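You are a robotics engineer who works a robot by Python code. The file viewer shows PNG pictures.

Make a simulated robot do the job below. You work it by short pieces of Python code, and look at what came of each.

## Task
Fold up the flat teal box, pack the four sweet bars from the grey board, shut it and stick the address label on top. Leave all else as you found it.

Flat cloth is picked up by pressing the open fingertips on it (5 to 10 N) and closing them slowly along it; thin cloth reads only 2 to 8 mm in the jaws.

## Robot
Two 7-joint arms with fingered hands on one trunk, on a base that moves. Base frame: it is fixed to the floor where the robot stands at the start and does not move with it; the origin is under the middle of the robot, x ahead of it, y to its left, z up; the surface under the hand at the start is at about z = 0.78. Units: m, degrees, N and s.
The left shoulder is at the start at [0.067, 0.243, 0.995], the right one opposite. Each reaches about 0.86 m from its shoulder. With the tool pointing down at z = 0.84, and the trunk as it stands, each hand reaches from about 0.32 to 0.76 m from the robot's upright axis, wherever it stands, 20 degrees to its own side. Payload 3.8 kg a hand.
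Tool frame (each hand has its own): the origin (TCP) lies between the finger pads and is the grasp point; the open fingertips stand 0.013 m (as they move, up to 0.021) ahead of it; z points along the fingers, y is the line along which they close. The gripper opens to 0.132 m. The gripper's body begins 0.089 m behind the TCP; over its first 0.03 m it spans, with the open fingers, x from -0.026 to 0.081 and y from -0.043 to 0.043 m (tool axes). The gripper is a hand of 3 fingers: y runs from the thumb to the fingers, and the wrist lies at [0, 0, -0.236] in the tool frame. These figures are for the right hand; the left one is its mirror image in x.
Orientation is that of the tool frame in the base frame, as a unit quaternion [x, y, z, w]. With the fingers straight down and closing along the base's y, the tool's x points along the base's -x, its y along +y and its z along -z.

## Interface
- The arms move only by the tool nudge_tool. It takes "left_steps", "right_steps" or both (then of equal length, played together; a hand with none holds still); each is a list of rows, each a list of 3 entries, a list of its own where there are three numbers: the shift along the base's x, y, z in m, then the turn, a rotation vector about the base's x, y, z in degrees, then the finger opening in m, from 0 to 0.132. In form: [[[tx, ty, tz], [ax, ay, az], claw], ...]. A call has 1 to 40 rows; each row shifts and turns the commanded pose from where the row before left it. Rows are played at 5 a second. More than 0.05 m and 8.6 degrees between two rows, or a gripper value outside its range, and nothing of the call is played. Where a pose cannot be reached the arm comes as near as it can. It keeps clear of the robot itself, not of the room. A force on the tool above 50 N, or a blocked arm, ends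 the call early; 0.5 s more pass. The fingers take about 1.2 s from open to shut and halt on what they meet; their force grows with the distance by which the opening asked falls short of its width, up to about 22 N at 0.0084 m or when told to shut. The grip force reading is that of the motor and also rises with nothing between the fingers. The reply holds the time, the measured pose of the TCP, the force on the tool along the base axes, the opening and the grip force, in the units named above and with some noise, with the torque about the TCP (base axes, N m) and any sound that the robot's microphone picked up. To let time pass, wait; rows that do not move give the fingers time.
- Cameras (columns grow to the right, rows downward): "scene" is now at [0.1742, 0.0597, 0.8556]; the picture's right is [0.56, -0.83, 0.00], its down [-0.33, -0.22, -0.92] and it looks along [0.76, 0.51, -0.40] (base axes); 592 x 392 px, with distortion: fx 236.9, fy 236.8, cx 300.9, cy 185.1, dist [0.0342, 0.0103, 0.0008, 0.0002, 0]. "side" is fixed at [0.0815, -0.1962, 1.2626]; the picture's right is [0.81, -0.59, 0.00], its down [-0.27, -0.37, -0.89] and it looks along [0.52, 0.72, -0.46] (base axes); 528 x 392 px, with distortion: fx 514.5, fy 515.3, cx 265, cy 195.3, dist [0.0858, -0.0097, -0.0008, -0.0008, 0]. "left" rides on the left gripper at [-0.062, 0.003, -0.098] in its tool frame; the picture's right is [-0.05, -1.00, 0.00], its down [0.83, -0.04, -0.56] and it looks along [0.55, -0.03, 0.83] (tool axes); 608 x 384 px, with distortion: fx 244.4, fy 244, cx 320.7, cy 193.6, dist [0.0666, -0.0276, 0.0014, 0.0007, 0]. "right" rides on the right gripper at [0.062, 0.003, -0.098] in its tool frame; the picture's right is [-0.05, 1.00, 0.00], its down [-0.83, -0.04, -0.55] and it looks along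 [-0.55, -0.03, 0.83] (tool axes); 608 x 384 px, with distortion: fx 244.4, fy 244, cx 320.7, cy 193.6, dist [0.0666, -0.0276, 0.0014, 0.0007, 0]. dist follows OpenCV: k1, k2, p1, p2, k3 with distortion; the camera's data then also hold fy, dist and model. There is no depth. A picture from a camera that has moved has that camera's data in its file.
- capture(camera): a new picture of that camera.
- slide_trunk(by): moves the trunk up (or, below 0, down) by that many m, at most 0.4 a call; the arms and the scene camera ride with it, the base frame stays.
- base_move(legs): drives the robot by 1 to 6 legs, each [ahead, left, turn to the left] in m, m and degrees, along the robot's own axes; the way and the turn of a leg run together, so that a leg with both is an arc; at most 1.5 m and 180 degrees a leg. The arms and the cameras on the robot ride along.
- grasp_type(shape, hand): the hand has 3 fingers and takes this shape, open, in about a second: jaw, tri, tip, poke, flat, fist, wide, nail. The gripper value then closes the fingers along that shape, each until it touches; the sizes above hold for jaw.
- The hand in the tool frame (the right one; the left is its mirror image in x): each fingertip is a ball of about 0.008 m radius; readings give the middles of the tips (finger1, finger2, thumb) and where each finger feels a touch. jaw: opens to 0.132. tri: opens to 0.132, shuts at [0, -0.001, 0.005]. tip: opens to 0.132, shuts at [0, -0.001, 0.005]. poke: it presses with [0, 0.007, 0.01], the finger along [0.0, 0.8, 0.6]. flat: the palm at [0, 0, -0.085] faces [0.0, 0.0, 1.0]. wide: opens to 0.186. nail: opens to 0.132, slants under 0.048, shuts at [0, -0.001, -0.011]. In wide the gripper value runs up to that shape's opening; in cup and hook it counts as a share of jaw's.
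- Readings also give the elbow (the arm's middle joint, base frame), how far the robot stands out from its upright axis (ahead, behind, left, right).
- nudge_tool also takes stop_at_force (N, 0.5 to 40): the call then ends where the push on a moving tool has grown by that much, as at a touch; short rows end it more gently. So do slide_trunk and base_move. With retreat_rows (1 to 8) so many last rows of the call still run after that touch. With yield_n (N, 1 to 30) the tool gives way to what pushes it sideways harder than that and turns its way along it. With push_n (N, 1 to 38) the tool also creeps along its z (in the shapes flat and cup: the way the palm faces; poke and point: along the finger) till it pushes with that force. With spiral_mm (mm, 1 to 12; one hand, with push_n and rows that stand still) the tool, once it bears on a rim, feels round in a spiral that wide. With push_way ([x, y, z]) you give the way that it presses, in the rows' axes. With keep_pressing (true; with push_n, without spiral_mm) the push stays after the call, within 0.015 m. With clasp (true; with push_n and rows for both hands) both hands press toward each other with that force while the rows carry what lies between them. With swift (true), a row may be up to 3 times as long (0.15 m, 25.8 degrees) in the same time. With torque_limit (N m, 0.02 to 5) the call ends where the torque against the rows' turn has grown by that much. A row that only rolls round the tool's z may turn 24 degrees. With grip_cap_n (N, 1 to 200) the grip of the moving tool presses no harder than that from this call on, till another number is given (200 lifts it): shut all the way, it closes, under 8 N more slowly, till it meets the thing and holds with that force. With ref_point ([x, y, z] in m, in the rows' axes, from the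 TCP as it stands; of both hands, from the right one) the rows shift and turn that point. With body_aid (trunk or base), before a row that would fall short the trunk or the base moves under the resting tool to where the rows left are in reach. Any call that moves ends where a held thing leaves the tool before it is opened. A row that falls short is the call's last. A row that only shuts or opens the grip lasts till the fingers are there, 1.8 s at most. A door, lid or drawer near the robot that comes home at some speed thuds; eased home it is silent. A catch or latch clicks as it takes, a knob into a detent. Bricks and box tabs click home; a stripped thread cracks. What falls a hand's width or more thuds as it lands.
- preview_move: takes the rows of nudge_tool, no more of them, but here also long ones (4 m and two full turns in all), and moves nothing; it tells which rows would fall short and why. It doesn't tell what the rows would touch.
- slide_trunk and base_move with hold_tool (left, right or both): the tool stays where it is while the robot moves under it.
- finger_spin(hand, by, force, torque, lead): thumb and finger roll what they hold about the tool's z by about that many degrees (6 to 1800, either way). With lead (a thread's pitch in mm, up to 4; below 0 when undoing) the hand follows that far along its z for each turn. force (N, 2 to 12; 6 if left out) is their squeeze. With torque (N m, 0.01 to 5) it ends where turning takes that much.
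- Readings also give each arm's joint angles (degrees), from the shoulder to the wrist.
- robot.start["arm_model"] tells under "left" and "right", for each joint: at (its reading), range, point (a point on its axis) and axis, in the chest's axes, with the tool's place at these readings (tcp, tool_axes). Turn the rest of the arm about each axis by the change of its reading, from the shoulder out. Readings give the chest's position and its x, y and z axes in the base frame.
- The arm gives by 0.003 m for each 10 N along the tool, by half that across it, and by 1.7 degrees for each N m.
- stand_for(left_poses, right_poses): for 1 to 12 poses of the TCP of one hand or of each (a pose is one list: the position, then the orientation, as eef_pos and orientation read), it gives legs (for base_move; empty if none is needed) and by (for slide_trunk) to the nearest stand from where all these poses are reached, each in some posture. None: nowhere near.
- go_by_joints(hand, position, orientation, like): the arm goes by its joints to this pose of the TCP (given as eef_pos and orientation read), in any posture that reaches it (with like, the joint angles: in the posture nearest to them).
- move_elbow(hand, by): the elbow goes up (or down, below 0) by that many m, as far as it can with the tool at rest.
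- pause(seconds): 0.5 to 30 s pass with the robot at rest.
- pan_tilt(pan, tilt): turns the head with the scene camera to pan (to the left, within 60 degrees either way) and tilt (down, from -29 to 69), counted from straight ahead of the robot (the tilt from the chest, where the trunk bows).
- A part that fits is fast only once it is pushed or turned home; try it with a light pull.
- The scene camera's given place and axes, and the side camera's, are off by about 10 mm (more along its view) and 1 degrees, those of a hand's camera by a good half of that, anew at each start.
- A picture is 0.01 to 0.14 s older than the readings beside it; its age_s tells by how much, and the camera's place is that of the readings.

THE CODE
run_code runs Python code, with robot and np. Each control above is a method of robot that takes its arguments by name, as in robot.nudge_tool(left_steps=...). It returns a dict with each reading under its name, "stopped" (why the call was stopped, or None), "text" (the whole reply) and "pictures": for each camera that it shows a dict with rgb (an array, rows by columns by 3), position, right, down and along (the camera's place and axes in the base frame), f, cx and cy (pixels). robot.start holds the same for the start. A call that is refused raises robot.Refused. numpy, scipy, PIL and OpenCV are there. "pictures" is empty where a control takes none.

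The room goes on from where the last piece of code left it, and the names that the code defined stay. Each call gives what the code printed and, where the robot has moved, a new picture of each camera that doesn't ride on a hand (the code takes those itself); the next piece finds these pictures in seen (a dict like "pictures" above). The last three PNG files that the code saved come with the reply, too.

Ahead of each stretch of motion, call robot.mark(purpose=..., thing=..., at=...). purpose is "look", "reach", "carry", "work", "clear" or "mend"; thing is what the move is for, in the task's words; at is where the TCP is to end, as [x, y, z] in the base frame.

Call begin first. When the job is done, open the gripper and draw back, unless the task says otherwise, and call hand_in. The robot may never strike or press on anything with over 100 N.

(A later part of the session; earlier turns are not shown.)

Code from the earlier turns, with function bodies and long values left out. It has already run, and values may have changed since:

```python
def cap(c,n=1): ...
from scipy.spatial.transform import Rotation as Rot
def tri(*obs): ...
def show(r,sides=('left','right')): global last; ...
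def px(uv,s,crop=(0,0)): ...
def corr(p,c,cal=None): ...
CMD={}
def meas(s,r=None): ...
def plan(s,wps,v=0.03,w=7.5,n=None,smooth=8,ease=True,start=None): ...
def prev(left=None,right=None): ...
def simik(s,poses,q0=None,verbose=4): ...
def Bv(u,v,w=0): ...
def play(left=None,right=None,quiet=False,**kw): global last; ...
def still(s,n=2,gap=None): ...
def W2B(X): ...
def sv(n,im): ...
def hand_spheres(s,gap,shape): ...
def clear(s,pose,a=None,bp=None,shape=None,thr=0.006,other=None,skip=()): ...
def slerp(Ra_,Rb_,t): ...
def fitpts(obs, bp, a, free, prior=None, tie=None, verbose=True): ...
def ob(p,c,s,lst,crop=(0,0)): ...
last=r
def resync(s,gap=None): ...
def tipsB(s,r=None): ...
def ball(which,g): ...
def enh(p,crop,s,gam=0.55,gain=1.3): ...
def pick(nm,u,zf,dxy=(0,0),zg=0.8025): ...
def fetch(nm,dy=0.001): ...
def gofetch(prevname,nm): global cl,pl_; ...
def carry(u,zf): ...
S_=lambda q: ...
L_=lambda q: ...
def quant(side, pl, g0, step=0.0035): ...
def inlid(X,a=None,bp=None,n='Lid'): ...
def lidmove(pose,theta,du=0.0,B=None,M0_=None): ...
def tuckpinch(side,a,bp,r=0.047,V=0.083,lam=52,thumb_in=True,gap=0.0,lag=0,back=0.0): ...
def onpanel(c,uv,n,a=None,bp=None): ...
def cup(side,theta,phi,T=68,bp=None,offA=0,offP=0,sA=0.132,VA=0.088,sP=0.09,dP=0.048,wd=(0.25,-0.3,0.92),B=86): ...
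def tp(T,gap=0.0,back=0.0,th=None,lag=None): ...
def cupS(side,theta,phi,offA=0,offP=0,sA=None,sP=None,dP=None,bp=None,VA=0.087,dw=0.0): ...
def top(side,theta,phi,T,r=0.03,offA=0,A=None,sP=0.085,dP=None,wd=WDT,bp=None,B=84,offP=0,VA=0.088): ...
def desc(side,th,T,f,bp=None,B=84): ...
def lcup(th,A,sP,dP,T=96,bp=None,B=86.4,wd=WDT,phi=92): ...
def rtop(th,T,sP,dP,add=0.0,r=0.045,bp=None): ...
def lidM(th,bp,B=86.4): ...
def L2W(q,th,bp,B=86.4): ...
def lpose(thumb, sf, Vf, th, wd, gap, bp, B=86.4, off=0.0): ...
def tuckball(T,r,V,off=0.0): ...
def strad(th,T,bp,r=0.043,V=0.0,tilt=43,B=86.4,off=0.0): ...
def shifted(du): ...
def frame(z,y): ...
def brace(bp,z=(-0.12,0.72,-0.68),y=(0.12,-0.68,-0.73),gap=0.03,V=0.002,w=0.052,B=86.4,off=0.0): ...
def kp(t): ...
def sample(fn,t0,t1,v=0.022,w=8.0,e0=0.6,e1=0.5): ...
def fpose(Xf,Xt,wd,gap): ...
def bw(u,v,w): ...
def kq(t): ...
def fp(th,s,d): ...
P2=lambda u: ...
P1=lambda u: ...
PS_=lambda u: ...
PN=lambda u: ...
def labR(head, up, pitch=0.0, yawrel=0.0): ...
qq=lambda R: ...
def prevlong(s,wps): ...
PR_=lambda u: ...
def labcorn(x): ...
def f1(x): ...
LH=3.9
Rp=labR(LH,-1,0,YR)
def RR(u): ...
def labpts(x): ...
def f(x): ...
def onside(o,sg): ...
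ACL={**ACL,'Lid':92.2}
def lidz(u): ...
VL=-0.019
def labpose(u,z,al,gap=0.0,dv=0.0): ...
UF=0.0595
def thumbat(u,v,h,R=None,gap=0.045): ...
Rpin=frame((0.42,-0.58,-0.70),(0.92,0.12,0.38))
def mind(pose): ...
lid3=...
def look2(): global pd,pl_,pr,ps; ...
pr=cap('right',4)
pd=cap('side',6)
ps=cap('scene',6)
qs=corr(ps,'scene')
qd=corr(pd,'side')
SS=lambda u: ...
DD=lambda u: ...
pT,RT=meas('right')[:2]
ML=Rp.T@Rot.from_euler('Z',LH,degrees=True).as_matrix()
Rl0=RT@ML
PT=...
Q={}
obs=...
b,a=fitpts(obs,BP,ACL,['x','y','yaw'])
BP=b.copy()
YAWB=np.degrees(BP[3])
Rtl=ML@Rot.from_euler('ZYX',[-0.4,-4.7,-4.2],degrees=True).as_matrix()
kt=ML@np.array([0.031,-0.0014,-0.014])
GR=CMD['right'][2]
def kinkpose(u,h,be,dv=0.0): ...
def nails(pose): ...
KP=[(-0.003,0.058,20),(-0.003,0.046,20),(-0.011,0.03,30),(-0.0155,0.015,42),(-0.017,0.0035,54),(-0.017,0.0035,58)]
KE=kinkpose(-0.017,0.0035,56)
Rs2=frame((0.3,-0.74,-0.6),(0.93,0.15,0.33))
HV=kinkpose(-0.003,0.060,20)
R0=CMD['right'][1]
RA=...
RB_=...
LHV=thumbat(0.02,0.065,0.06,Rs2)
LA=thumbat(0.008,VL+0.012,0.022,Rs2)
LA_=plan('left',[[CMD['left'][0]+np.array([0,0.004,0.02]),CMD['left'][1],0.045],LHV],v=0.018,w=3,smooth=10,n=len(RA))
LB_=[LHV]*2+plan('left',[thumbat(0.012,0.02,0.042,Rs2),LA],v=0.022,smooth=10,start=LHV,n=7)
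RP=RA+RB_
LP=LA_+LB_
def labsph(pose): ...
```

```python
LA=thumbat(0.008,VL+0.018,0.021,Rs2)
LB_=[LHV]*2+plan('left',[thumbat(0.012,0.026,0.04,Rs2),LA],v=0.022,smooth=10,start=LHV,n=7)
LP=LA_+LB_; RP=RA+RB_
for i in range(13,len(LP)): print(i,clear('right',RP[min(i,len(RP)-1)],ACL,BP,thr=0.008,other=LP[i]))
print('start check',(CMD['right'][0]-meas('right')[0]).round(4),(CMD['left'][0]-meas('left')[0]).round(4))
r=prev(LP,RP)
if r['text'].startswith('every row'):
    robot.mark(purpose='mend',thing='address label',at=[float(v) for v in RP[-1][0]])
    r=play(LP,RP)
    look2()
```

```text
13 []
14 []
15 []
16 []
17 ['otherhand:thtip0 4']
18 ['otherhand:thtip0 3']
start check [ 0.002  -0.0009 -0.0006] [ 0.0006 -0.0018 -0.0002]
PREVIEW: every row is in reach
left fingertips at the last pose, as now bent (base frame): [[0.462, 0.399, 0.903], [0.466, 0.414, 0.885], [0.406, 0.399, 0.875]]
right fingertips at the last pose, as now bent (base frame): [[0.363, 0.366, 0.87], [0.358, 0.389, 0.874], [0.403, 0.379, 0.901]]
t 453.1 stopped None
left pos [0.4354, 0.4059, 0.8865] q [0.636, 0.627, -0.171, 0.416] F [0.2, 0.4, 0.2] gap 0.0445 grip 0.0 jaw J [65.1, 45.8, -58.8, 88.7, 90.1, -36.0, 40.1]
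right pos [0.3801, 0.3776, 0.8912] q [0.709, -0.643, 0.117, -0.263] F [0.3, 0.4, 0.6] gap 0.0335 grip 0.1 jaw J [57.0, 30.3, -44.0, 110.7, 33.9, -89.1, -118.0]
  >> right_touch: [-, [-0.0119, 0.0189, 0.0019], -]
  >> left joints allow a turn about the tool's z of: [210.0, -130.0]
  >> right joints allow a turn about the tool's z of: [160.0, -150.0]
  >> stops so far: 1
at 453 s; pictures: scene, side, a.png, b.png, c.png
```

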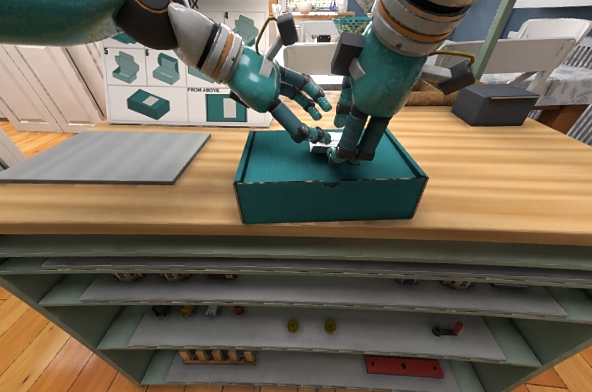

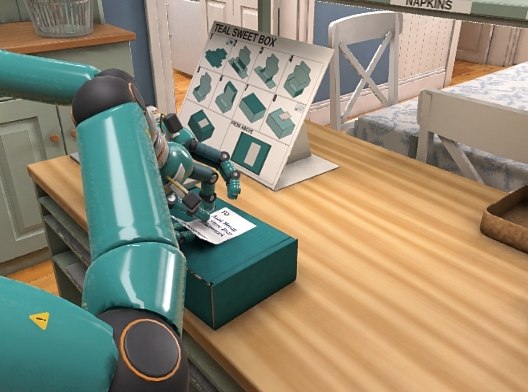

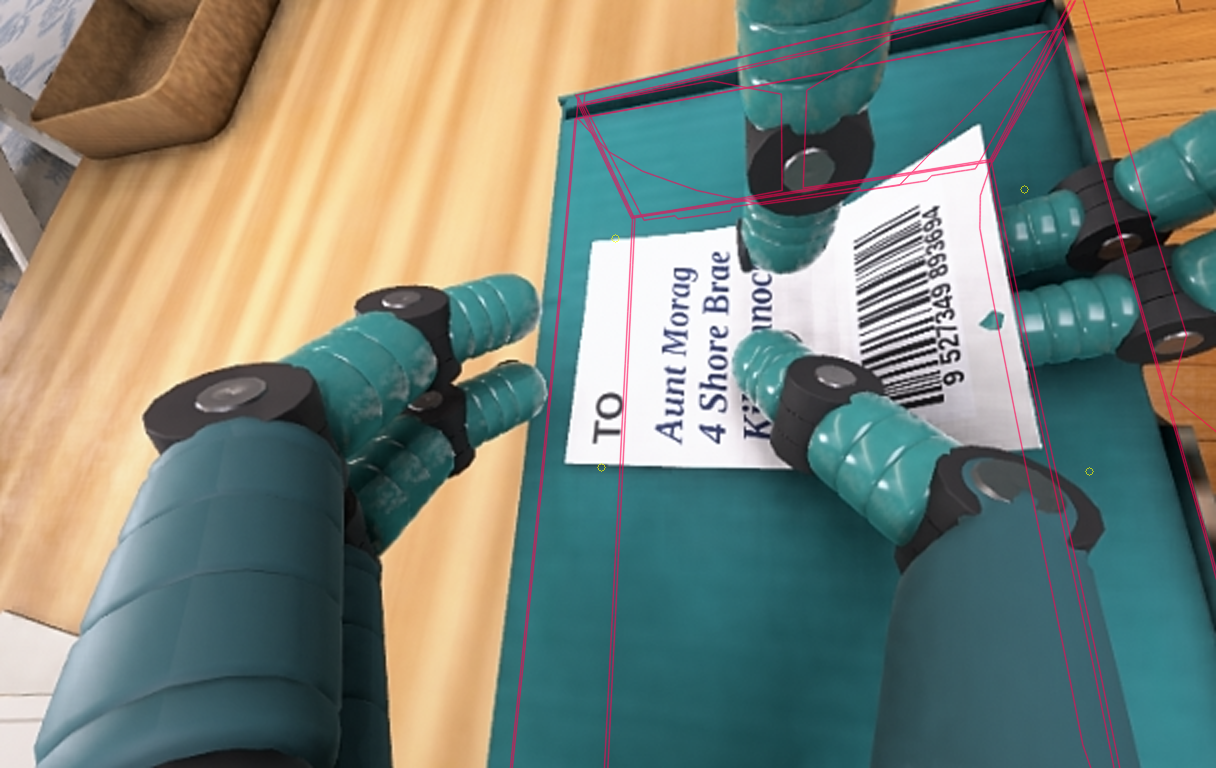

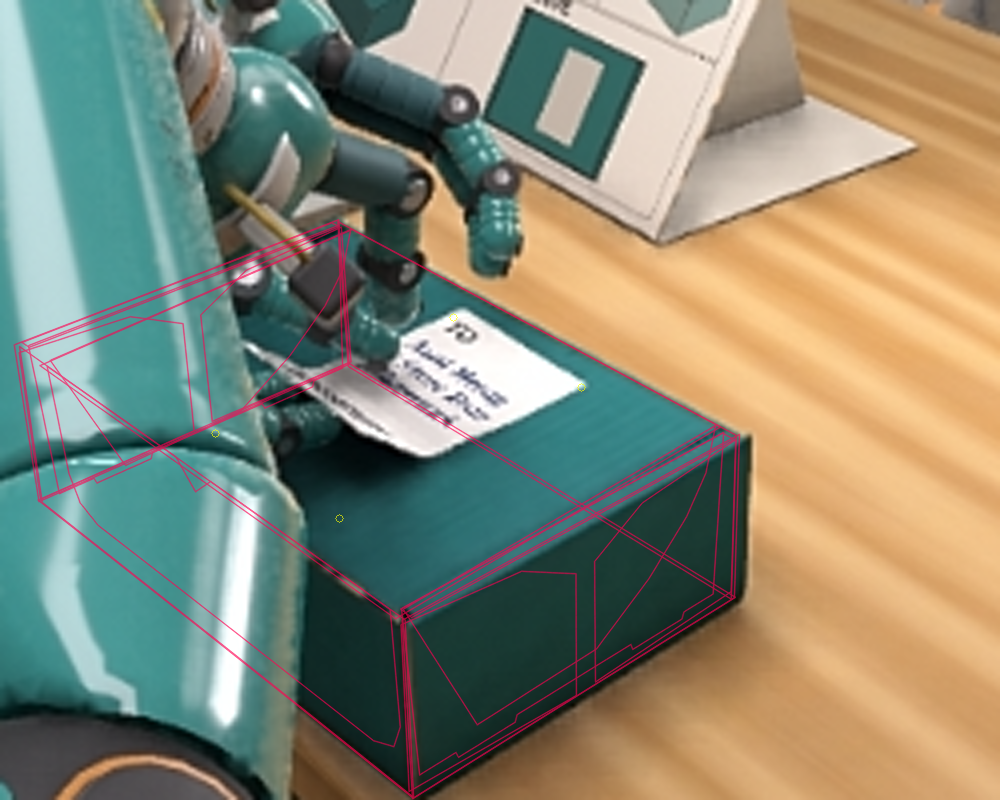

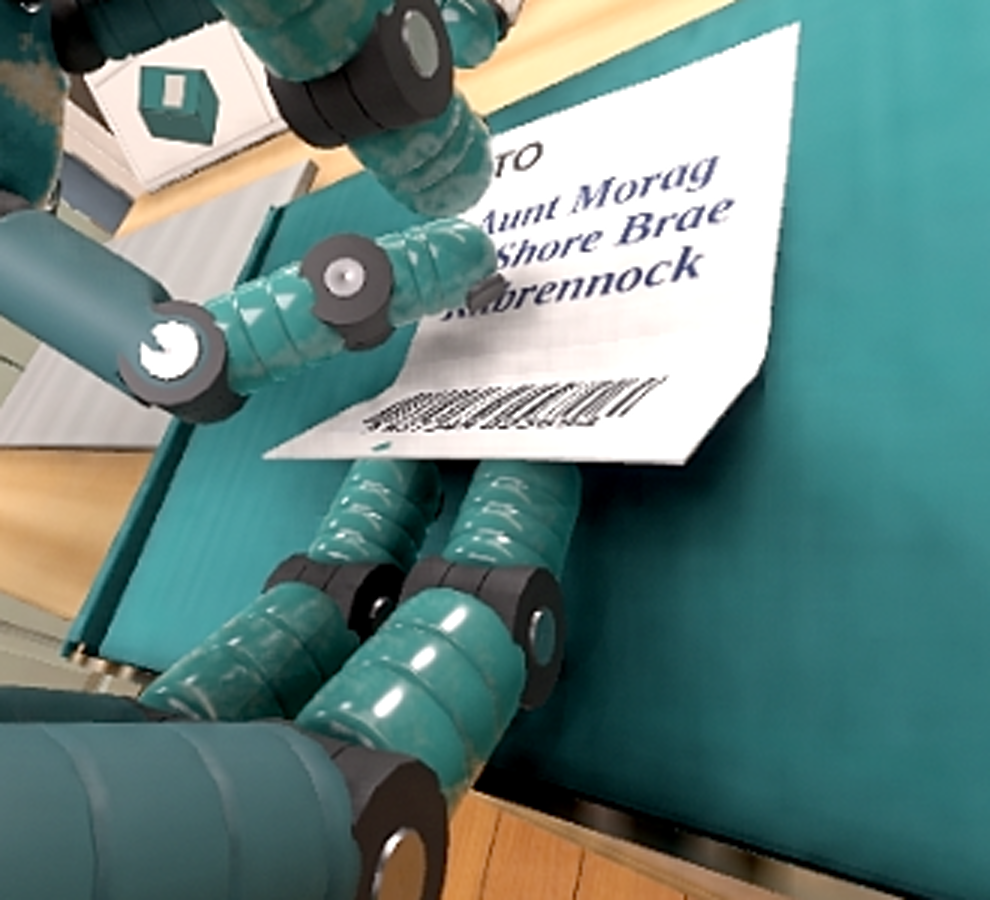

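```python
RP=[[CMD['right'][0]+Bv(-d,0,0),CMD['right'][1],GR] for d in (0.002,0.004,0.004,0.004)]
LP=[thumbat(0.008,VL+0.017,h,Rs2) for h in (0.0195,0.0175,0.0145,0.0115)]
robot.mark(purpose='work',thing='address label',at=[float(v) for v in thumbat(0.042,VL+0.004,0.0115,Rs2)[0]])
r=play(LP,RP)
LP=still('left',4)+[thumbat(u,VL+dv,0.0115,Rs2) for u,dv in ((0.013,0.015),(0.02,0.012),(0.028,0.009),(0.035,0.006),(0.040,0.004))]
LP+=[LP[-1]]*2
r=play(LP,None,push_n=10,push_way=[0,0,-1],keep_pressing=True); show(r,['right'])
look2()
```

```text
t 454.5 stopped None
left pos [0.4336, 0.4058, 0.8797] q [0.636, 0.627, -0.173, 0.416] F [-0.5, -0.2, 2.1] gap 0.0444 grip 0.1 jaw J [64.4, 45.2, -58.8, 87.9, 90.2, -35.6, 39.1]
right pos [0.3759, 0.3768, 0.8908] q [0.71, -0.643, 0.119, -0.263] F [0.2, 0.6, -1.7] gap 0.0328 grip 0.1 jaw J [56.6, 30.4, -44.2, 111.6, 33.6, -89.4, -117.6]
  >> left_touch: [-, -, [0.0049, -0.0342, 0.0141]]
  >> right_touch: [-, [-0.0132, 0.0184, 0.0042], -]
  >> left joints allow a turn about the tool's z of: [210.0, -130.0]
  >> right joints allow a turn about the tool's z of: [160.0, -150.0]
  >> stops so far: 1
t 457.1 stopped None
left pos [0.4673, 0.3968, 0.8778] q [0.636, 0.627, -0.177, 0.413] F [-4.5, 0.6, 10.0] gap 0.045 grip 0.1 jaw J [66.4, 39.8, -56.6, 77.4, 95.7, -39.0, 30.7]
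  >> left_mean force: [-3.84, 1.56, 9.0]
  >> left_touch: [-, -, [0.0052, -0.0354, 0.0135]]
  >> right_mean force: [-0.01, -0.14, -0.07]
  >> left joints allow a turn about the tool's z of: [200.0, -180.0]
  >> stops so far: 1
t 457.1 stopped None
right pos [0.3747, 0.3759, 0.8907] q [0.71, -0.642, 0.118, -0.263] F [0.4, 0.8, -0.9] gap 0.033 grip 0.1 jaw J [56.6, 30.4, -44.2, 111.7, 33.7, -89.5, -117.6]
  >> left_mean force: [-3.84, 1.56, 9.0]
  >> left_touch: [-, -, [0.0052, -0.0354, 0.0135]]
  >> right_mean force: [-0.01, -0.14, -0.07]
  >> left joints allow a turn about the tool's z of: [200.0, -180.0]
  >> stops so far: 1
at 457 s; pictures: scene, side, a.png, b.png, c.png
```

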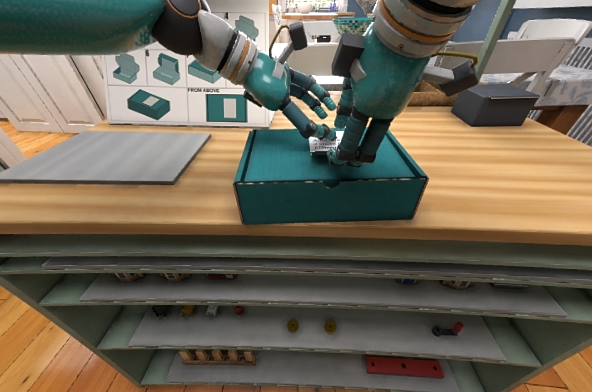

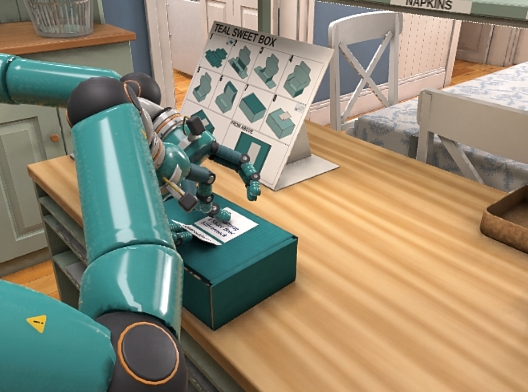

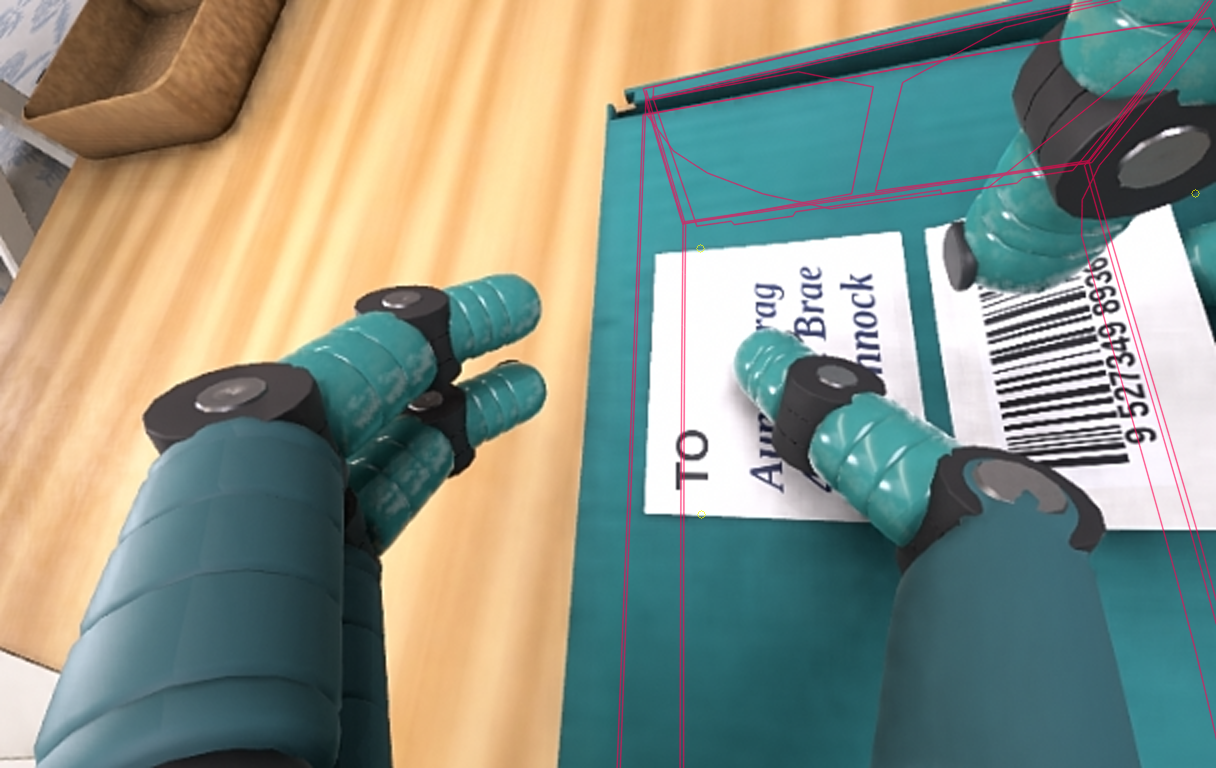

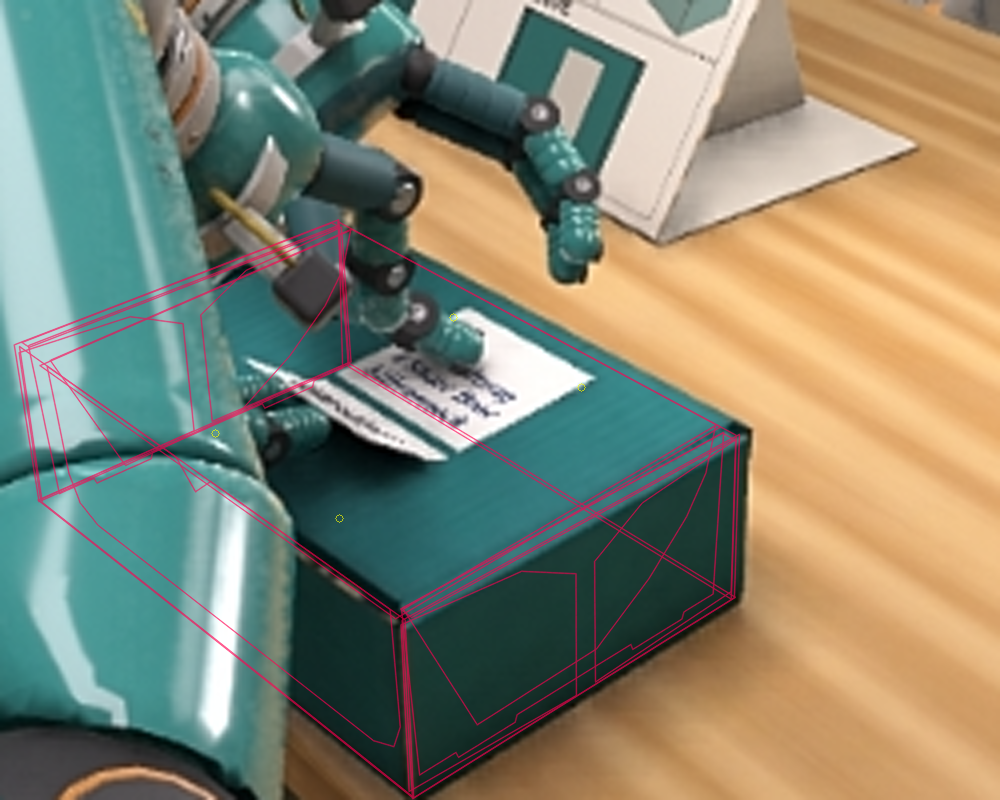

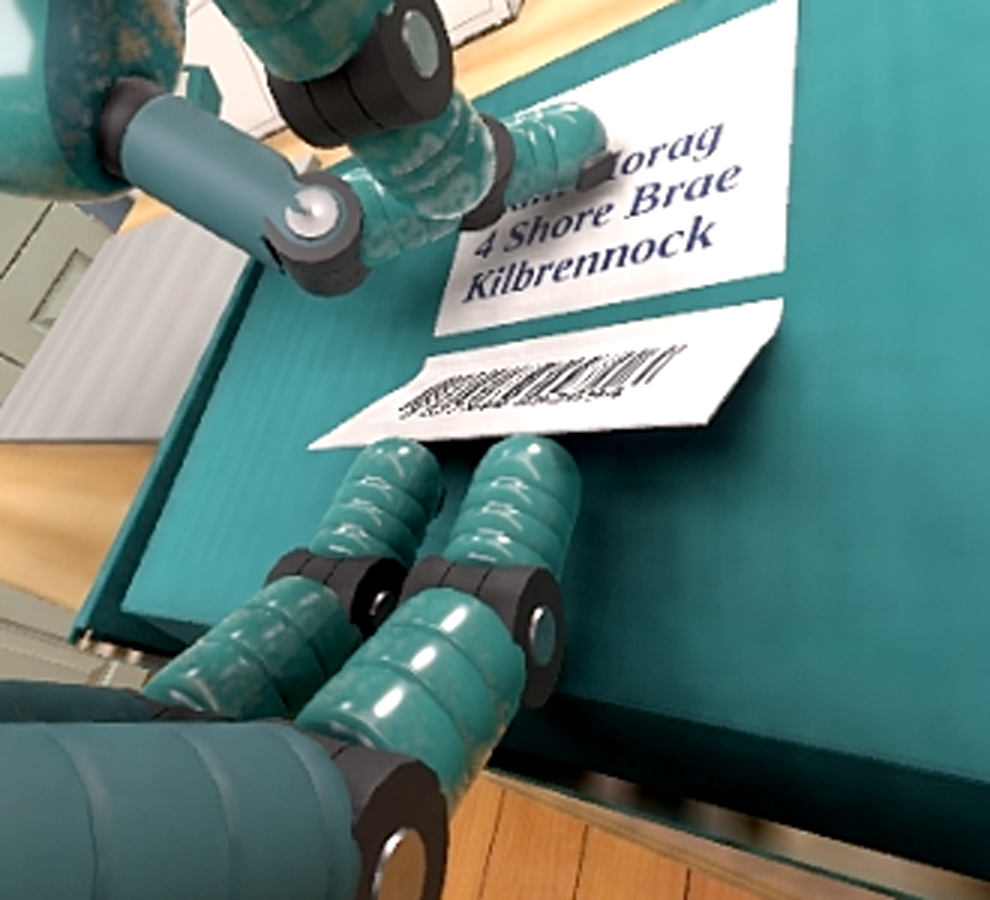

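```python
p0=CMD['right'][0].copy(); R0=CMD['right'][1]
RP=[[p0+Bv(-d,0,h),R0,GR] for d,h in ((0.004,0),(0.009,0),(0.014,0.0005),(0.019,0.001),(0.024,0.002))]
print([round(mind(p),4) for p in RP])
robot.mark(purpose='clear',thing='address label',at=[float(v) for v in RP[-1][0]])
r=play(None,RP,stop_at_force=4)
if r['stopped']: resync('right',GR)
show(r,['left'])
look2()
```

```text
[np.float64(0.009), np.float64(0.0092), np.float64(0.0099), np.float64(0.0106), np.float64(0.0115)]
t 458.6 stopped None
right pos [0.3505, 0.3719, 0.8916] q [0.71, -0.642, 0.118, -0.263] F [-0.3, 0.4, -0.3] gap 0.033 grip 0.0 jaw J [54.5, 30.9, -44.1, 117.0, 32.5, -92.4, -115.7]
  >> left_touch: [-, -, [0.0047, -0.0337, 0.0134]]
  >> right joints allow a turn about the tool's z of: [150.0, -160.0]
  >> stops so far: 1
t 458.6 stopped None
left pos [0.4672, 0.3956, 0.8779] q [0.635, 0.627, -0.177, 0.416] F [-4.6, 0.5, 11.0] gap 0.0446 grip 0.0 jaw J [66.3, 39.6, -56.5, 77.2, 95.7, -38.9, 30.5]
  >> left_touch: [-, -, [0.0047, -0.0337, 0.0134]]
  >> right joints allow a turn about the tool's z of: [150.0, -160.0]
  >> stops so far: 1
at 459 s; pictures: scene, side, a.png, b.png, c.png
```

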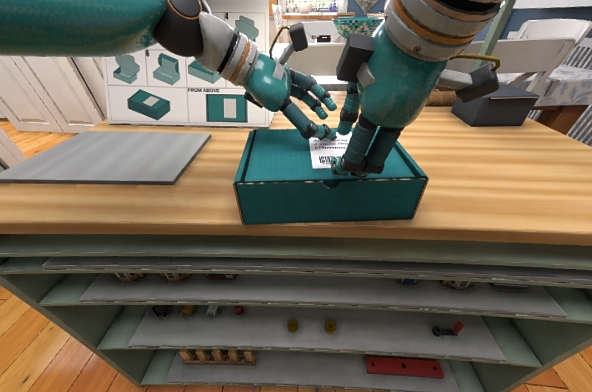

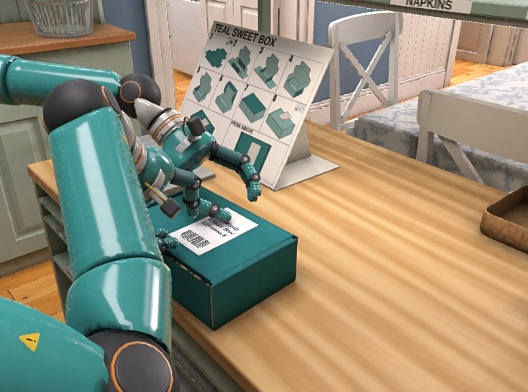

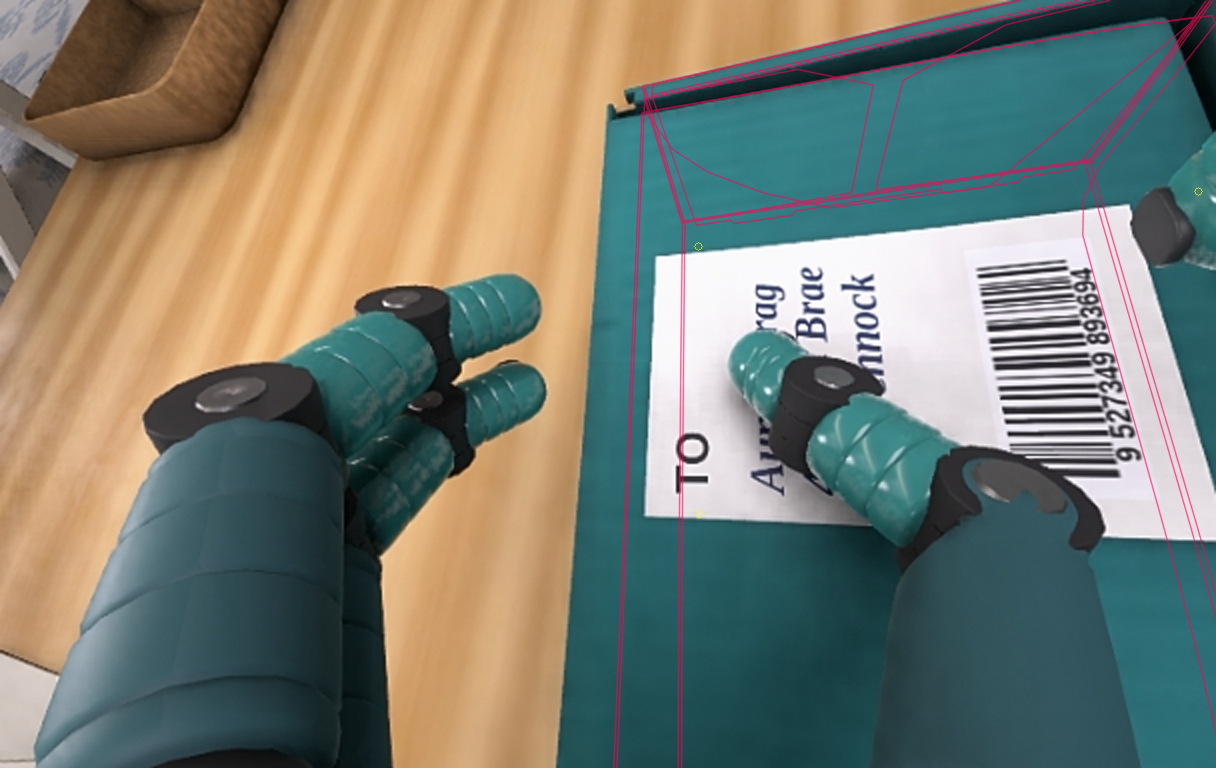

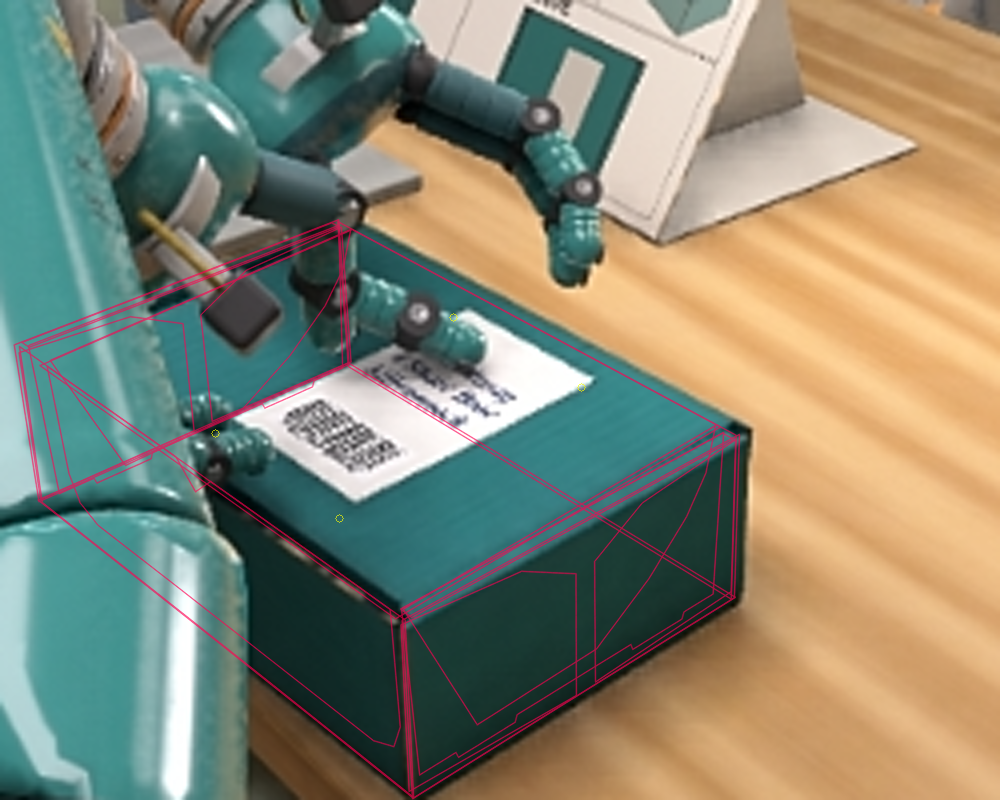

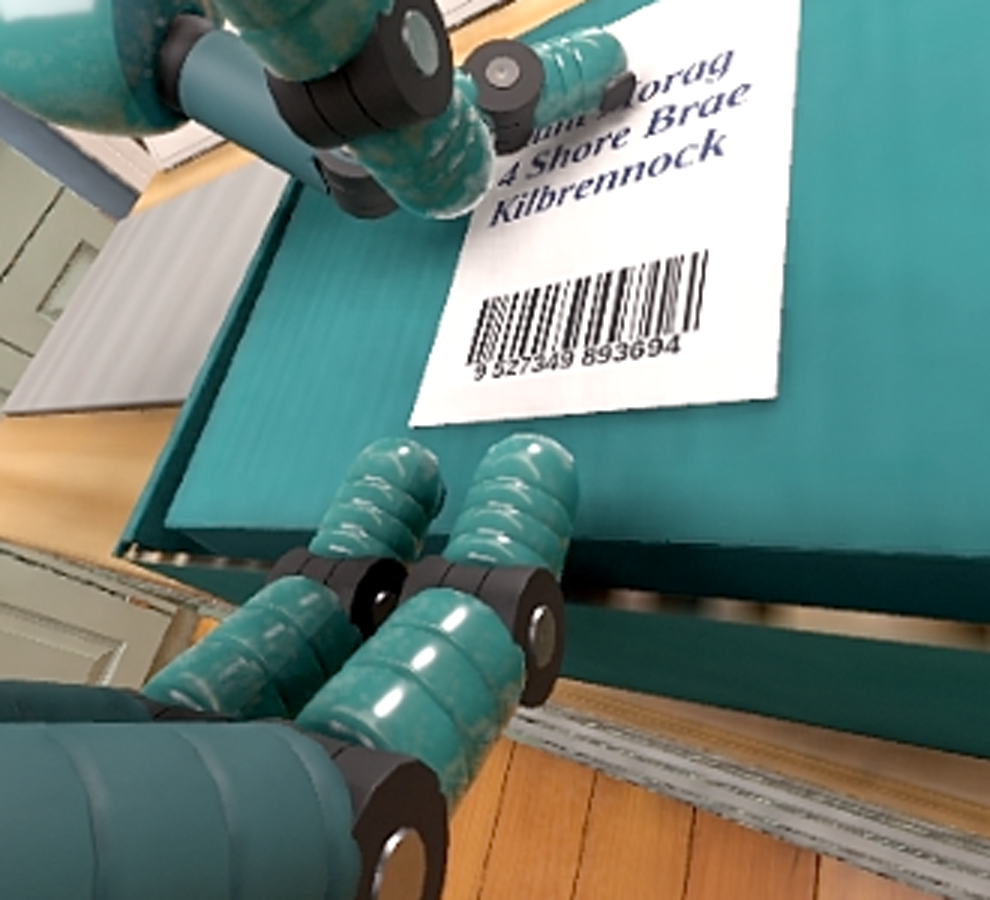

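```python
resync('left',0.045)
tl=tipsB('left'); print('left thumb',tl[2].round(4))
Rpush=frame((np.cos(np.radians(42))*np.cos(np.radians(27)),np.sin(np.radians(42))*np.cos(np.radians(27)),-np.sin(np.radians(27))),(0,0,-1)); GP=0.008
def pushpose(u,v=-0.012,w=0.042):
    return [BP[:3]+Bv(u,v,w)-Rpush@ball('f1',GP),Rpush,GP]
UC=-0.081-0.0115; TRAV=0.078
R0=CMD['right'][1]
W_=[[CMD['right'][0]+Bv(-0.03,-0.008,0.002),slerp(R0,Rpush,0.25),0.024],[pushpose(UC-0.022,-0.022,0.078)[0],slerp(R0,Rpush,0.7),0.012],pushpose(UC-0.016,-0.014,0.048),pushpose(UC-0.005)]
RP=quant('right',plan('right',W_,v=0.018,w=6.5,smooth=8),GR); RP[-1]=pushpose(UC-0.005)
RE=[pushpose(UC+d) for d in np.linspace(0,TRAV,16)]
for i,p in enumerate(RP): print(i,round(p[2],3),clear('right',p,ACL,BP,thr=0.012,other=CMD['left']))
for d,p in zip(np.linspace(0,TRAV,16)[::5],RE[::5]): print(round(d,3),clear('right',p,ACL,shifted(d),thr=0.02,other=CMD['left']),clear('left',CMD['left'],ACL,shifted(d),thr=0.012))
simik('right',RP+RE,verbose=4); prev(None,RP+RE);
```

```text
left thumb [ 0.0386 -0.0164  0.084 ]
0 0.034 ['F:f1tip0 10']
1 0.026 ['F:f1tip0 12']
2 0.022 []
3 0.018 []
4 0.014 []
5 0.014 []
6 0.009 []
7 0.009 []
8 0.008 ['F:thtip0 6', 'Lid:thtip0 11', 'T:thtip0 10']
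0.0 ['F:thtip0 1', 'Lid:thtip0 6', 'T:thtip0 5'] ['Lid:thtip0 -5']
0.026 ['F:thtip0 1', 'Lid:thtip0 6', 'T:thtip0 5'] ['B:f2tip0 5', 'Lid:thtip0 -4']
0.052 ['F:thtip0 1', 'Lid:thtip0 6', 'T:thtip0 5'] ['Lid:thtip0 -3']
0.078 ['F:thtip0 1', 'Lid:thtip0 6', 'T:thtip0 5', 'otherhand:thtip 12'] ['Lid:thtip0 -2']
r 0 [0.345 0.37  0.893] [  54.   33.  -45.  120.   32.  -90. -116.] 0.0 0.0 elb [0.14 0.05 0.98] wr [0.22 0.31 1.09]
r 4 [0.289 0.37  0.877] [  41.   44.  -54.  134.   13.  -69. -123.] 0.0 0.0 elb [ 0.07 -0.02  0.97] wr [0.14 0.26 1.02]
r 8 [0.297 0.384 0.837] [  36.   47.  -60.  125.   -3.  -42. -126.] 0.0 0.0 elb [ 0.04 -0.04  0.96] wr [0.14 0.24 0.94]
r 12 [0.317 0.387 0.837] [  40.   47.  -62.  121.   -2.  -41. -124.] 0.0 0.0 elb [ 0.06 -0.04  0.97] wr [0.16 0.25 0.94]
r 16 [0.338 0.389 0.837] [  44.   47.  -63.  118.   -0.  -39. -122.] 0.0 0.0 elb [ 0.08 -0.03  0.98] wr [0.18 0.25 0.94]
r 20 [0.358 0.392 0.837] [  47.   47.  -65.  114.    1.  -37. -121.] 0.0 0.0 elb [ 0.09 -0.02  0.99] wr [0.2  0.25 0.94]
r 24 [0.379 0.395 0.837] [  51.   46.  -66.  110.    2.  -35. -119.] 0.0 0.0 elb [ 0.11 -0.02  1.  ] wr [0.22 0.25 0.94]
PREVIEW: every row is in reach
right fingertips at the last pose, as now bent (base frame): [[0.382, 0.382, 0.813], [0.365, 0.399, 0.813], [0.39, 0.405, 0.859]]
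at 459 s; pictures: scene, side
```

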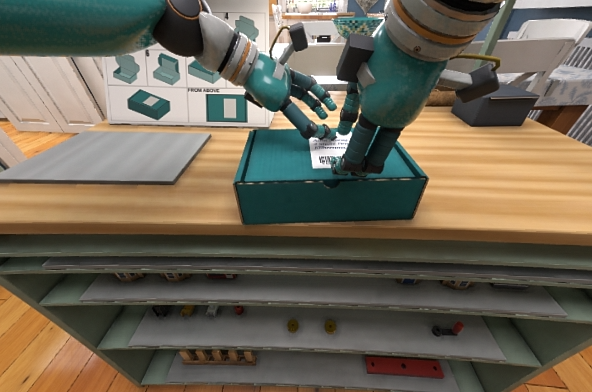

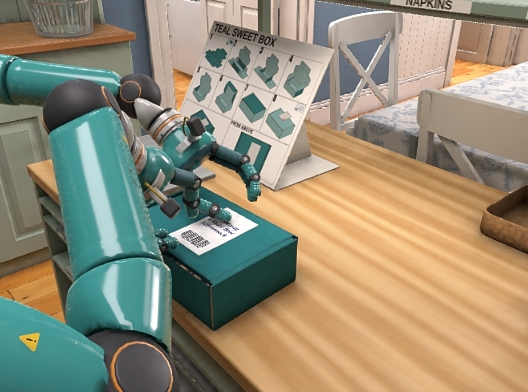

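```python
def pushpose(u,v=-0.018,w=0.035):
    return [BP[:3]+Bv(u,v,w)-Rpush@ball('f1',GP),Rpush,GP]
UC=-0.081-0.0135
W_=[[CMD['right'][0]+Bv(-0.03,-0.008,0.002),slerp(R0,Rpush,0.25),0.024],[pushpose(UC-0.02,-0.024,0.076)[0],slerp(R0,Rpush,0.7),0.012],pushpose(UC-0.014,-0.02,0.042),pushpose(UC-0.004)]
RP=quant('right',plan('right',W_,v=0.018,w=6.5,smooth=8),GR); RP[-1]=pushpose(UC-0.004); RP[-2][2]=GP; RP[-3][2]=GP
TRAV=0.082
RE=[pushpose(UC+d) for d in np.linspace(0,TRAV,17)]
for i,p in enumerate(RP): print(i,round(p[2],3),clear('right',p,ACL,BP,thr=0.012,other=CMD['left']))
print(clear('right',RE[-1],ACL,shifted(TRAV),thr=0.02,other=CMD['left']))
r=prev(None,RP+RE)
if r['text'].startswith('every row'):
    robot.mark(purpose='reach',thing='front wall of the teal box',at=[float(v) for v in RP[-1][0]])
    r=play(None,RP); print('left force',r['left_contact_force'])
    if not r['stopped']:
        robot.mark(purpose='work',thing='address label on the teal box',at=[float(v) for v in RE[-1][0]])
        r=play(None,RE,stop_at_force=18); show(r,['left'])
        if r['stopped']: resync('right',GP)
    BP_old=BP.copy(); BP=shifted(TRAV); TG=[lid3(u,VL+v) for u in (UF,UF-0.115) for v in (-0.038,0.038)]
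    look2(); sv('c.png',enh(ps,(190,40,450,240),4.5,gam=0.8,gain=1.15))
```

```text
0 0.034 ['F:f1tip0 10']
1 0.026 ['F:f1tip0 12']
2 0.022 []
3 0.018 []
4 0.014 []
5 0.014 []
6 0.008 []
7 0.008 []
8 0.008 ['F:thtip0 7', 'T:thtip0 12']
['table:f1prox0 18', 'F:thtip0 3', 'Lid:thtip0 10', 'T:thtip0 8', 'otherhand:thmid 17']
PREVIEW: every row is in reach
right fingertips at the last pose, as now bent (base frame): [[0.385, 0.376, 0.805], [0.368, 0.394, 0.806], [0.392, 0.399, 0.852]]
t 460.9 stopped None
right pos [0.2943, 0.3778, 0.83] q [0.777, -0.346, 0.214, -0.481] F [0.3, 0.4, -0.2] gap 0.0077 grip 0.1 jaw J [31.5, 46.1, -56.6, 123.9, -2.3, -40.1, -130.4]
  >> left_touch: [-, -, [0.0049, -0.0353, 0.0136]]
  >> right joints allow a turn about the tool's z of: [160.0, -140.0]
  >> stops so far: 1
left force [-2.8, 0.3, 9.5]
t 465.0 stopped None
right pos [0.378, 0.3906, 0.8302] q [0.777, -0.346, 0.212, -0.482] F [-6.0, -0.1, -2.6] gap 0.0088 grip 0.0 jaw J [43.6, 43.4, -58.0, 109.4, 7.6, -33.5, -131.8]
  >> left_touch: [-, -, [0.0045, -0.0356, 0.0139]]
  >> right_touch: [-, -, [0.0055, -0.0161, 0.0137]]
  >> right joints allow a turn about the tool's z of: [170.0, -150.0]
  >> stops so far: 1
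t 465.0 stopped None
left pos [0.4694, 0.3974, 0.8758] q [0.634, 0.627, -0.173, 0.418] F [2.5, -0.4, 9.4] gap 0.0458 grip 0.1 jaw J [66.3, 39.6, -56.5, 77.1, 95.2, -38.3, 30.6]
  >> left_touch: [-, -, [0.0045, -0.0356, 0.0139]]
  >> right_touch: [-, -, [0.0055, -0.0161, 0.0137]]
  >> right joints allow a turn about the tool's z of: [170.0, -150.0]
  >> stops so far: 1
at 465 s; pictures: scene, side, a.png, b.png, c.png
```

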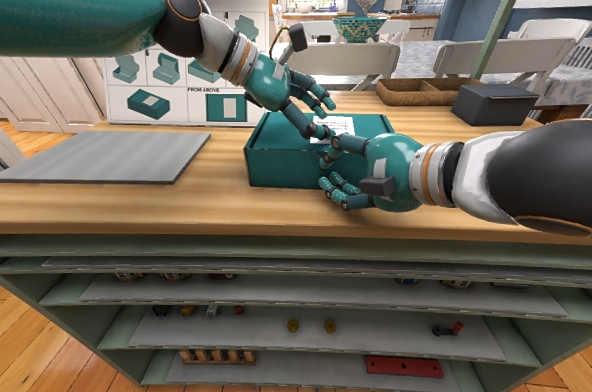

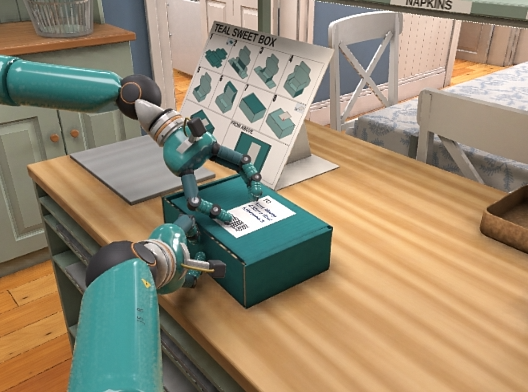

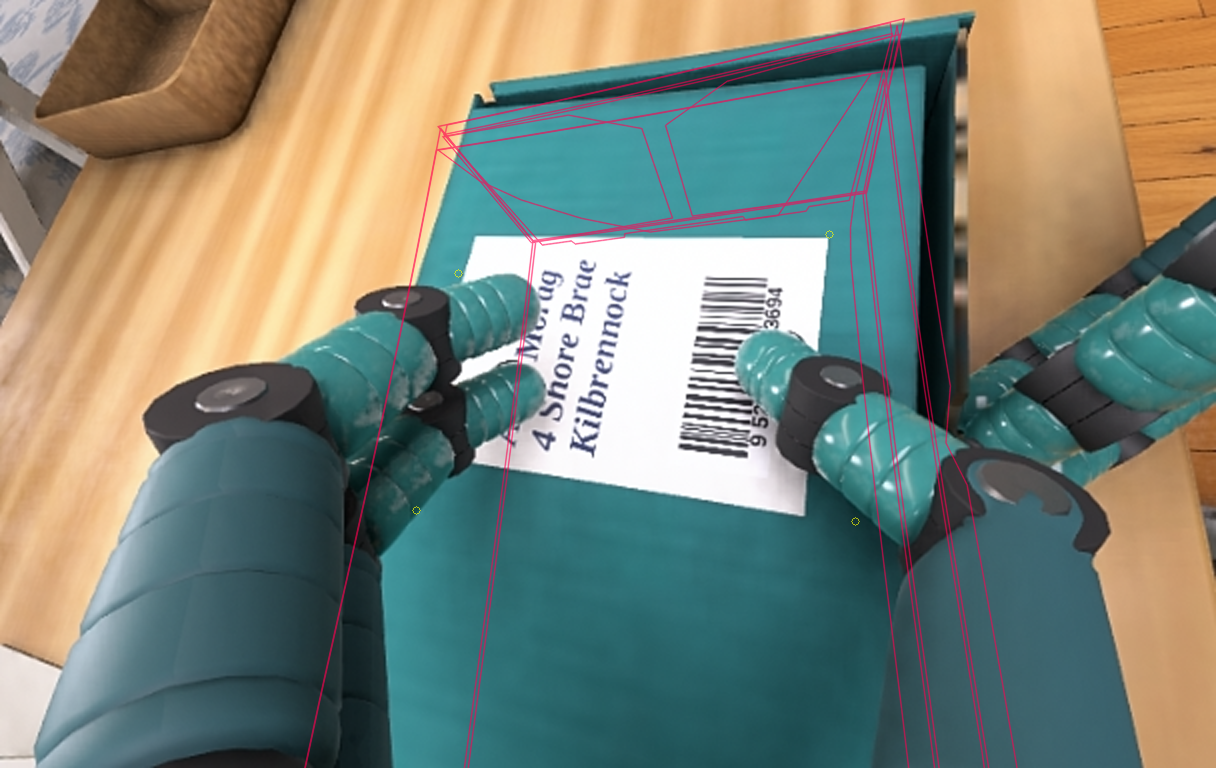

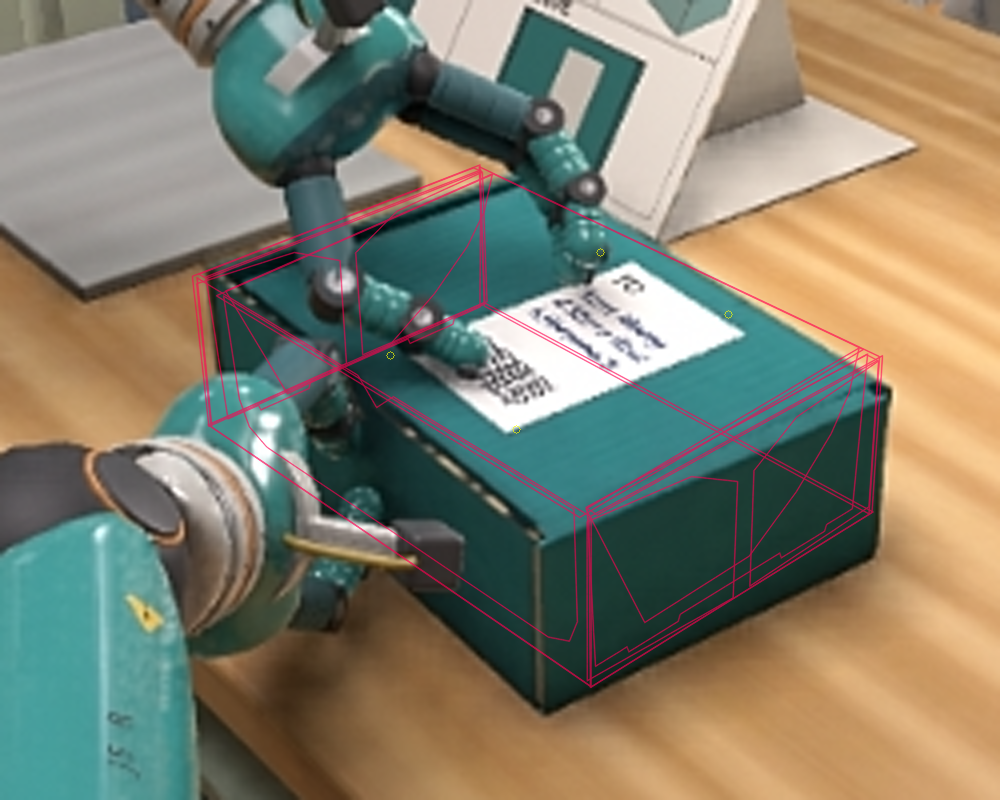

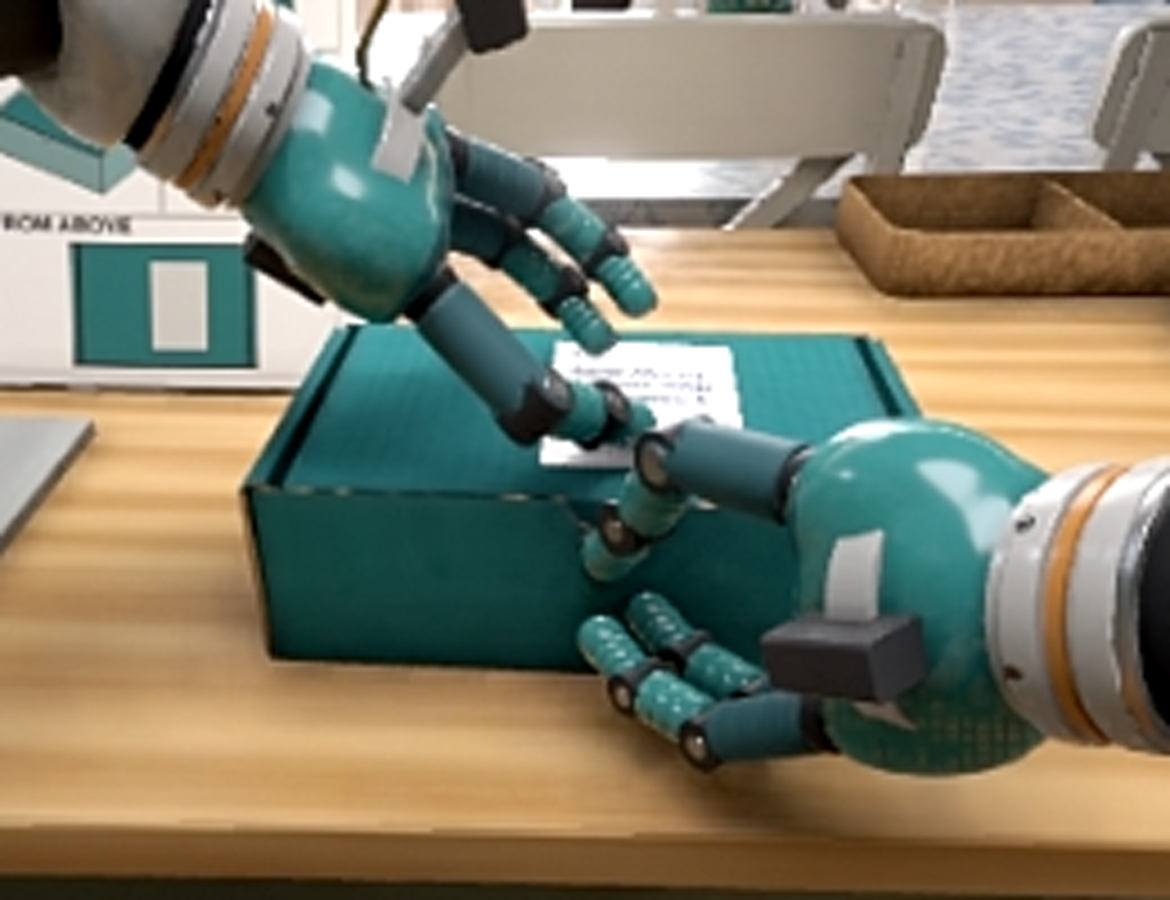

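```python
resync('left',0.045); print(CMD['left'][0].round(4),meas('left')[0].round(4))
p0=CMD['left'][0].copy(); Rl=CMD['left'][1]; zt=meas('left')[0][2]
LP=[[np.array([p0[0]+dx,p0[1]+dy,zt+dz]),Rl,0.045] for dx,dy,dz in ((0,0,0.001),(0.001,0.001,0.008),(0.006,0.004,0.018),(0.016,0.008,0.026),(0.024,0.010,0.029))]
robot.mark(purpose='clear',thing='address label',at=[float(v) for v in LP[-1][0]])
r=play(LP); show(r,['right'])
ps=cap('scene',4); pd=cap('side',4); pl_=cap('left',3); pr=cap('right',3)
sv('a.png',enh(pl_,(150,0,560,384),2.6,gam=0.8,gain=1.15)); sv('b.png',enh(pd,(170,160,350,320),6,gam=0.7,gain=1.2)); sv('c.png',enh(ps,(220,80,430,220),5.5,gam=0.7,gain=1.2))
```

```text
[0.4677 0.3967 0.8689] [0.4694 0.3974 0.8758]
t 466.8 stopped None
left pos [0.4925, 0.4075, 0.9052] q [0.638, 0.626, -0.17, 0.415] F [-1.1, 0.5, 0.1] gap 0.0456 grip 0.1 jaw J [69.4, 39.5, -54.0, 73.1, 98.1, -43.1, 27.8]
  >> left joints allow a turn about the tool's z of: [200.0, -180.0]
  >> stops so far: 1
t 466.8 stopped None
right pos [0.3817, 0.3888, 0.8303] q [0.777, -0.346, 0.214, -0.481] F [0.4, -0.4, 0.4] gap 0.0077 grip 0.1 jaw J [43.7, 43.3, -57.8, 109.2, 7.4, -33.6, -131.7]
  >> left joints allow a turn about the tool's z of: [200.0, -180.0]
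  >> stops so far: 1
at 467 s; pictures: scene, side, a.png, b.png, c.png
```

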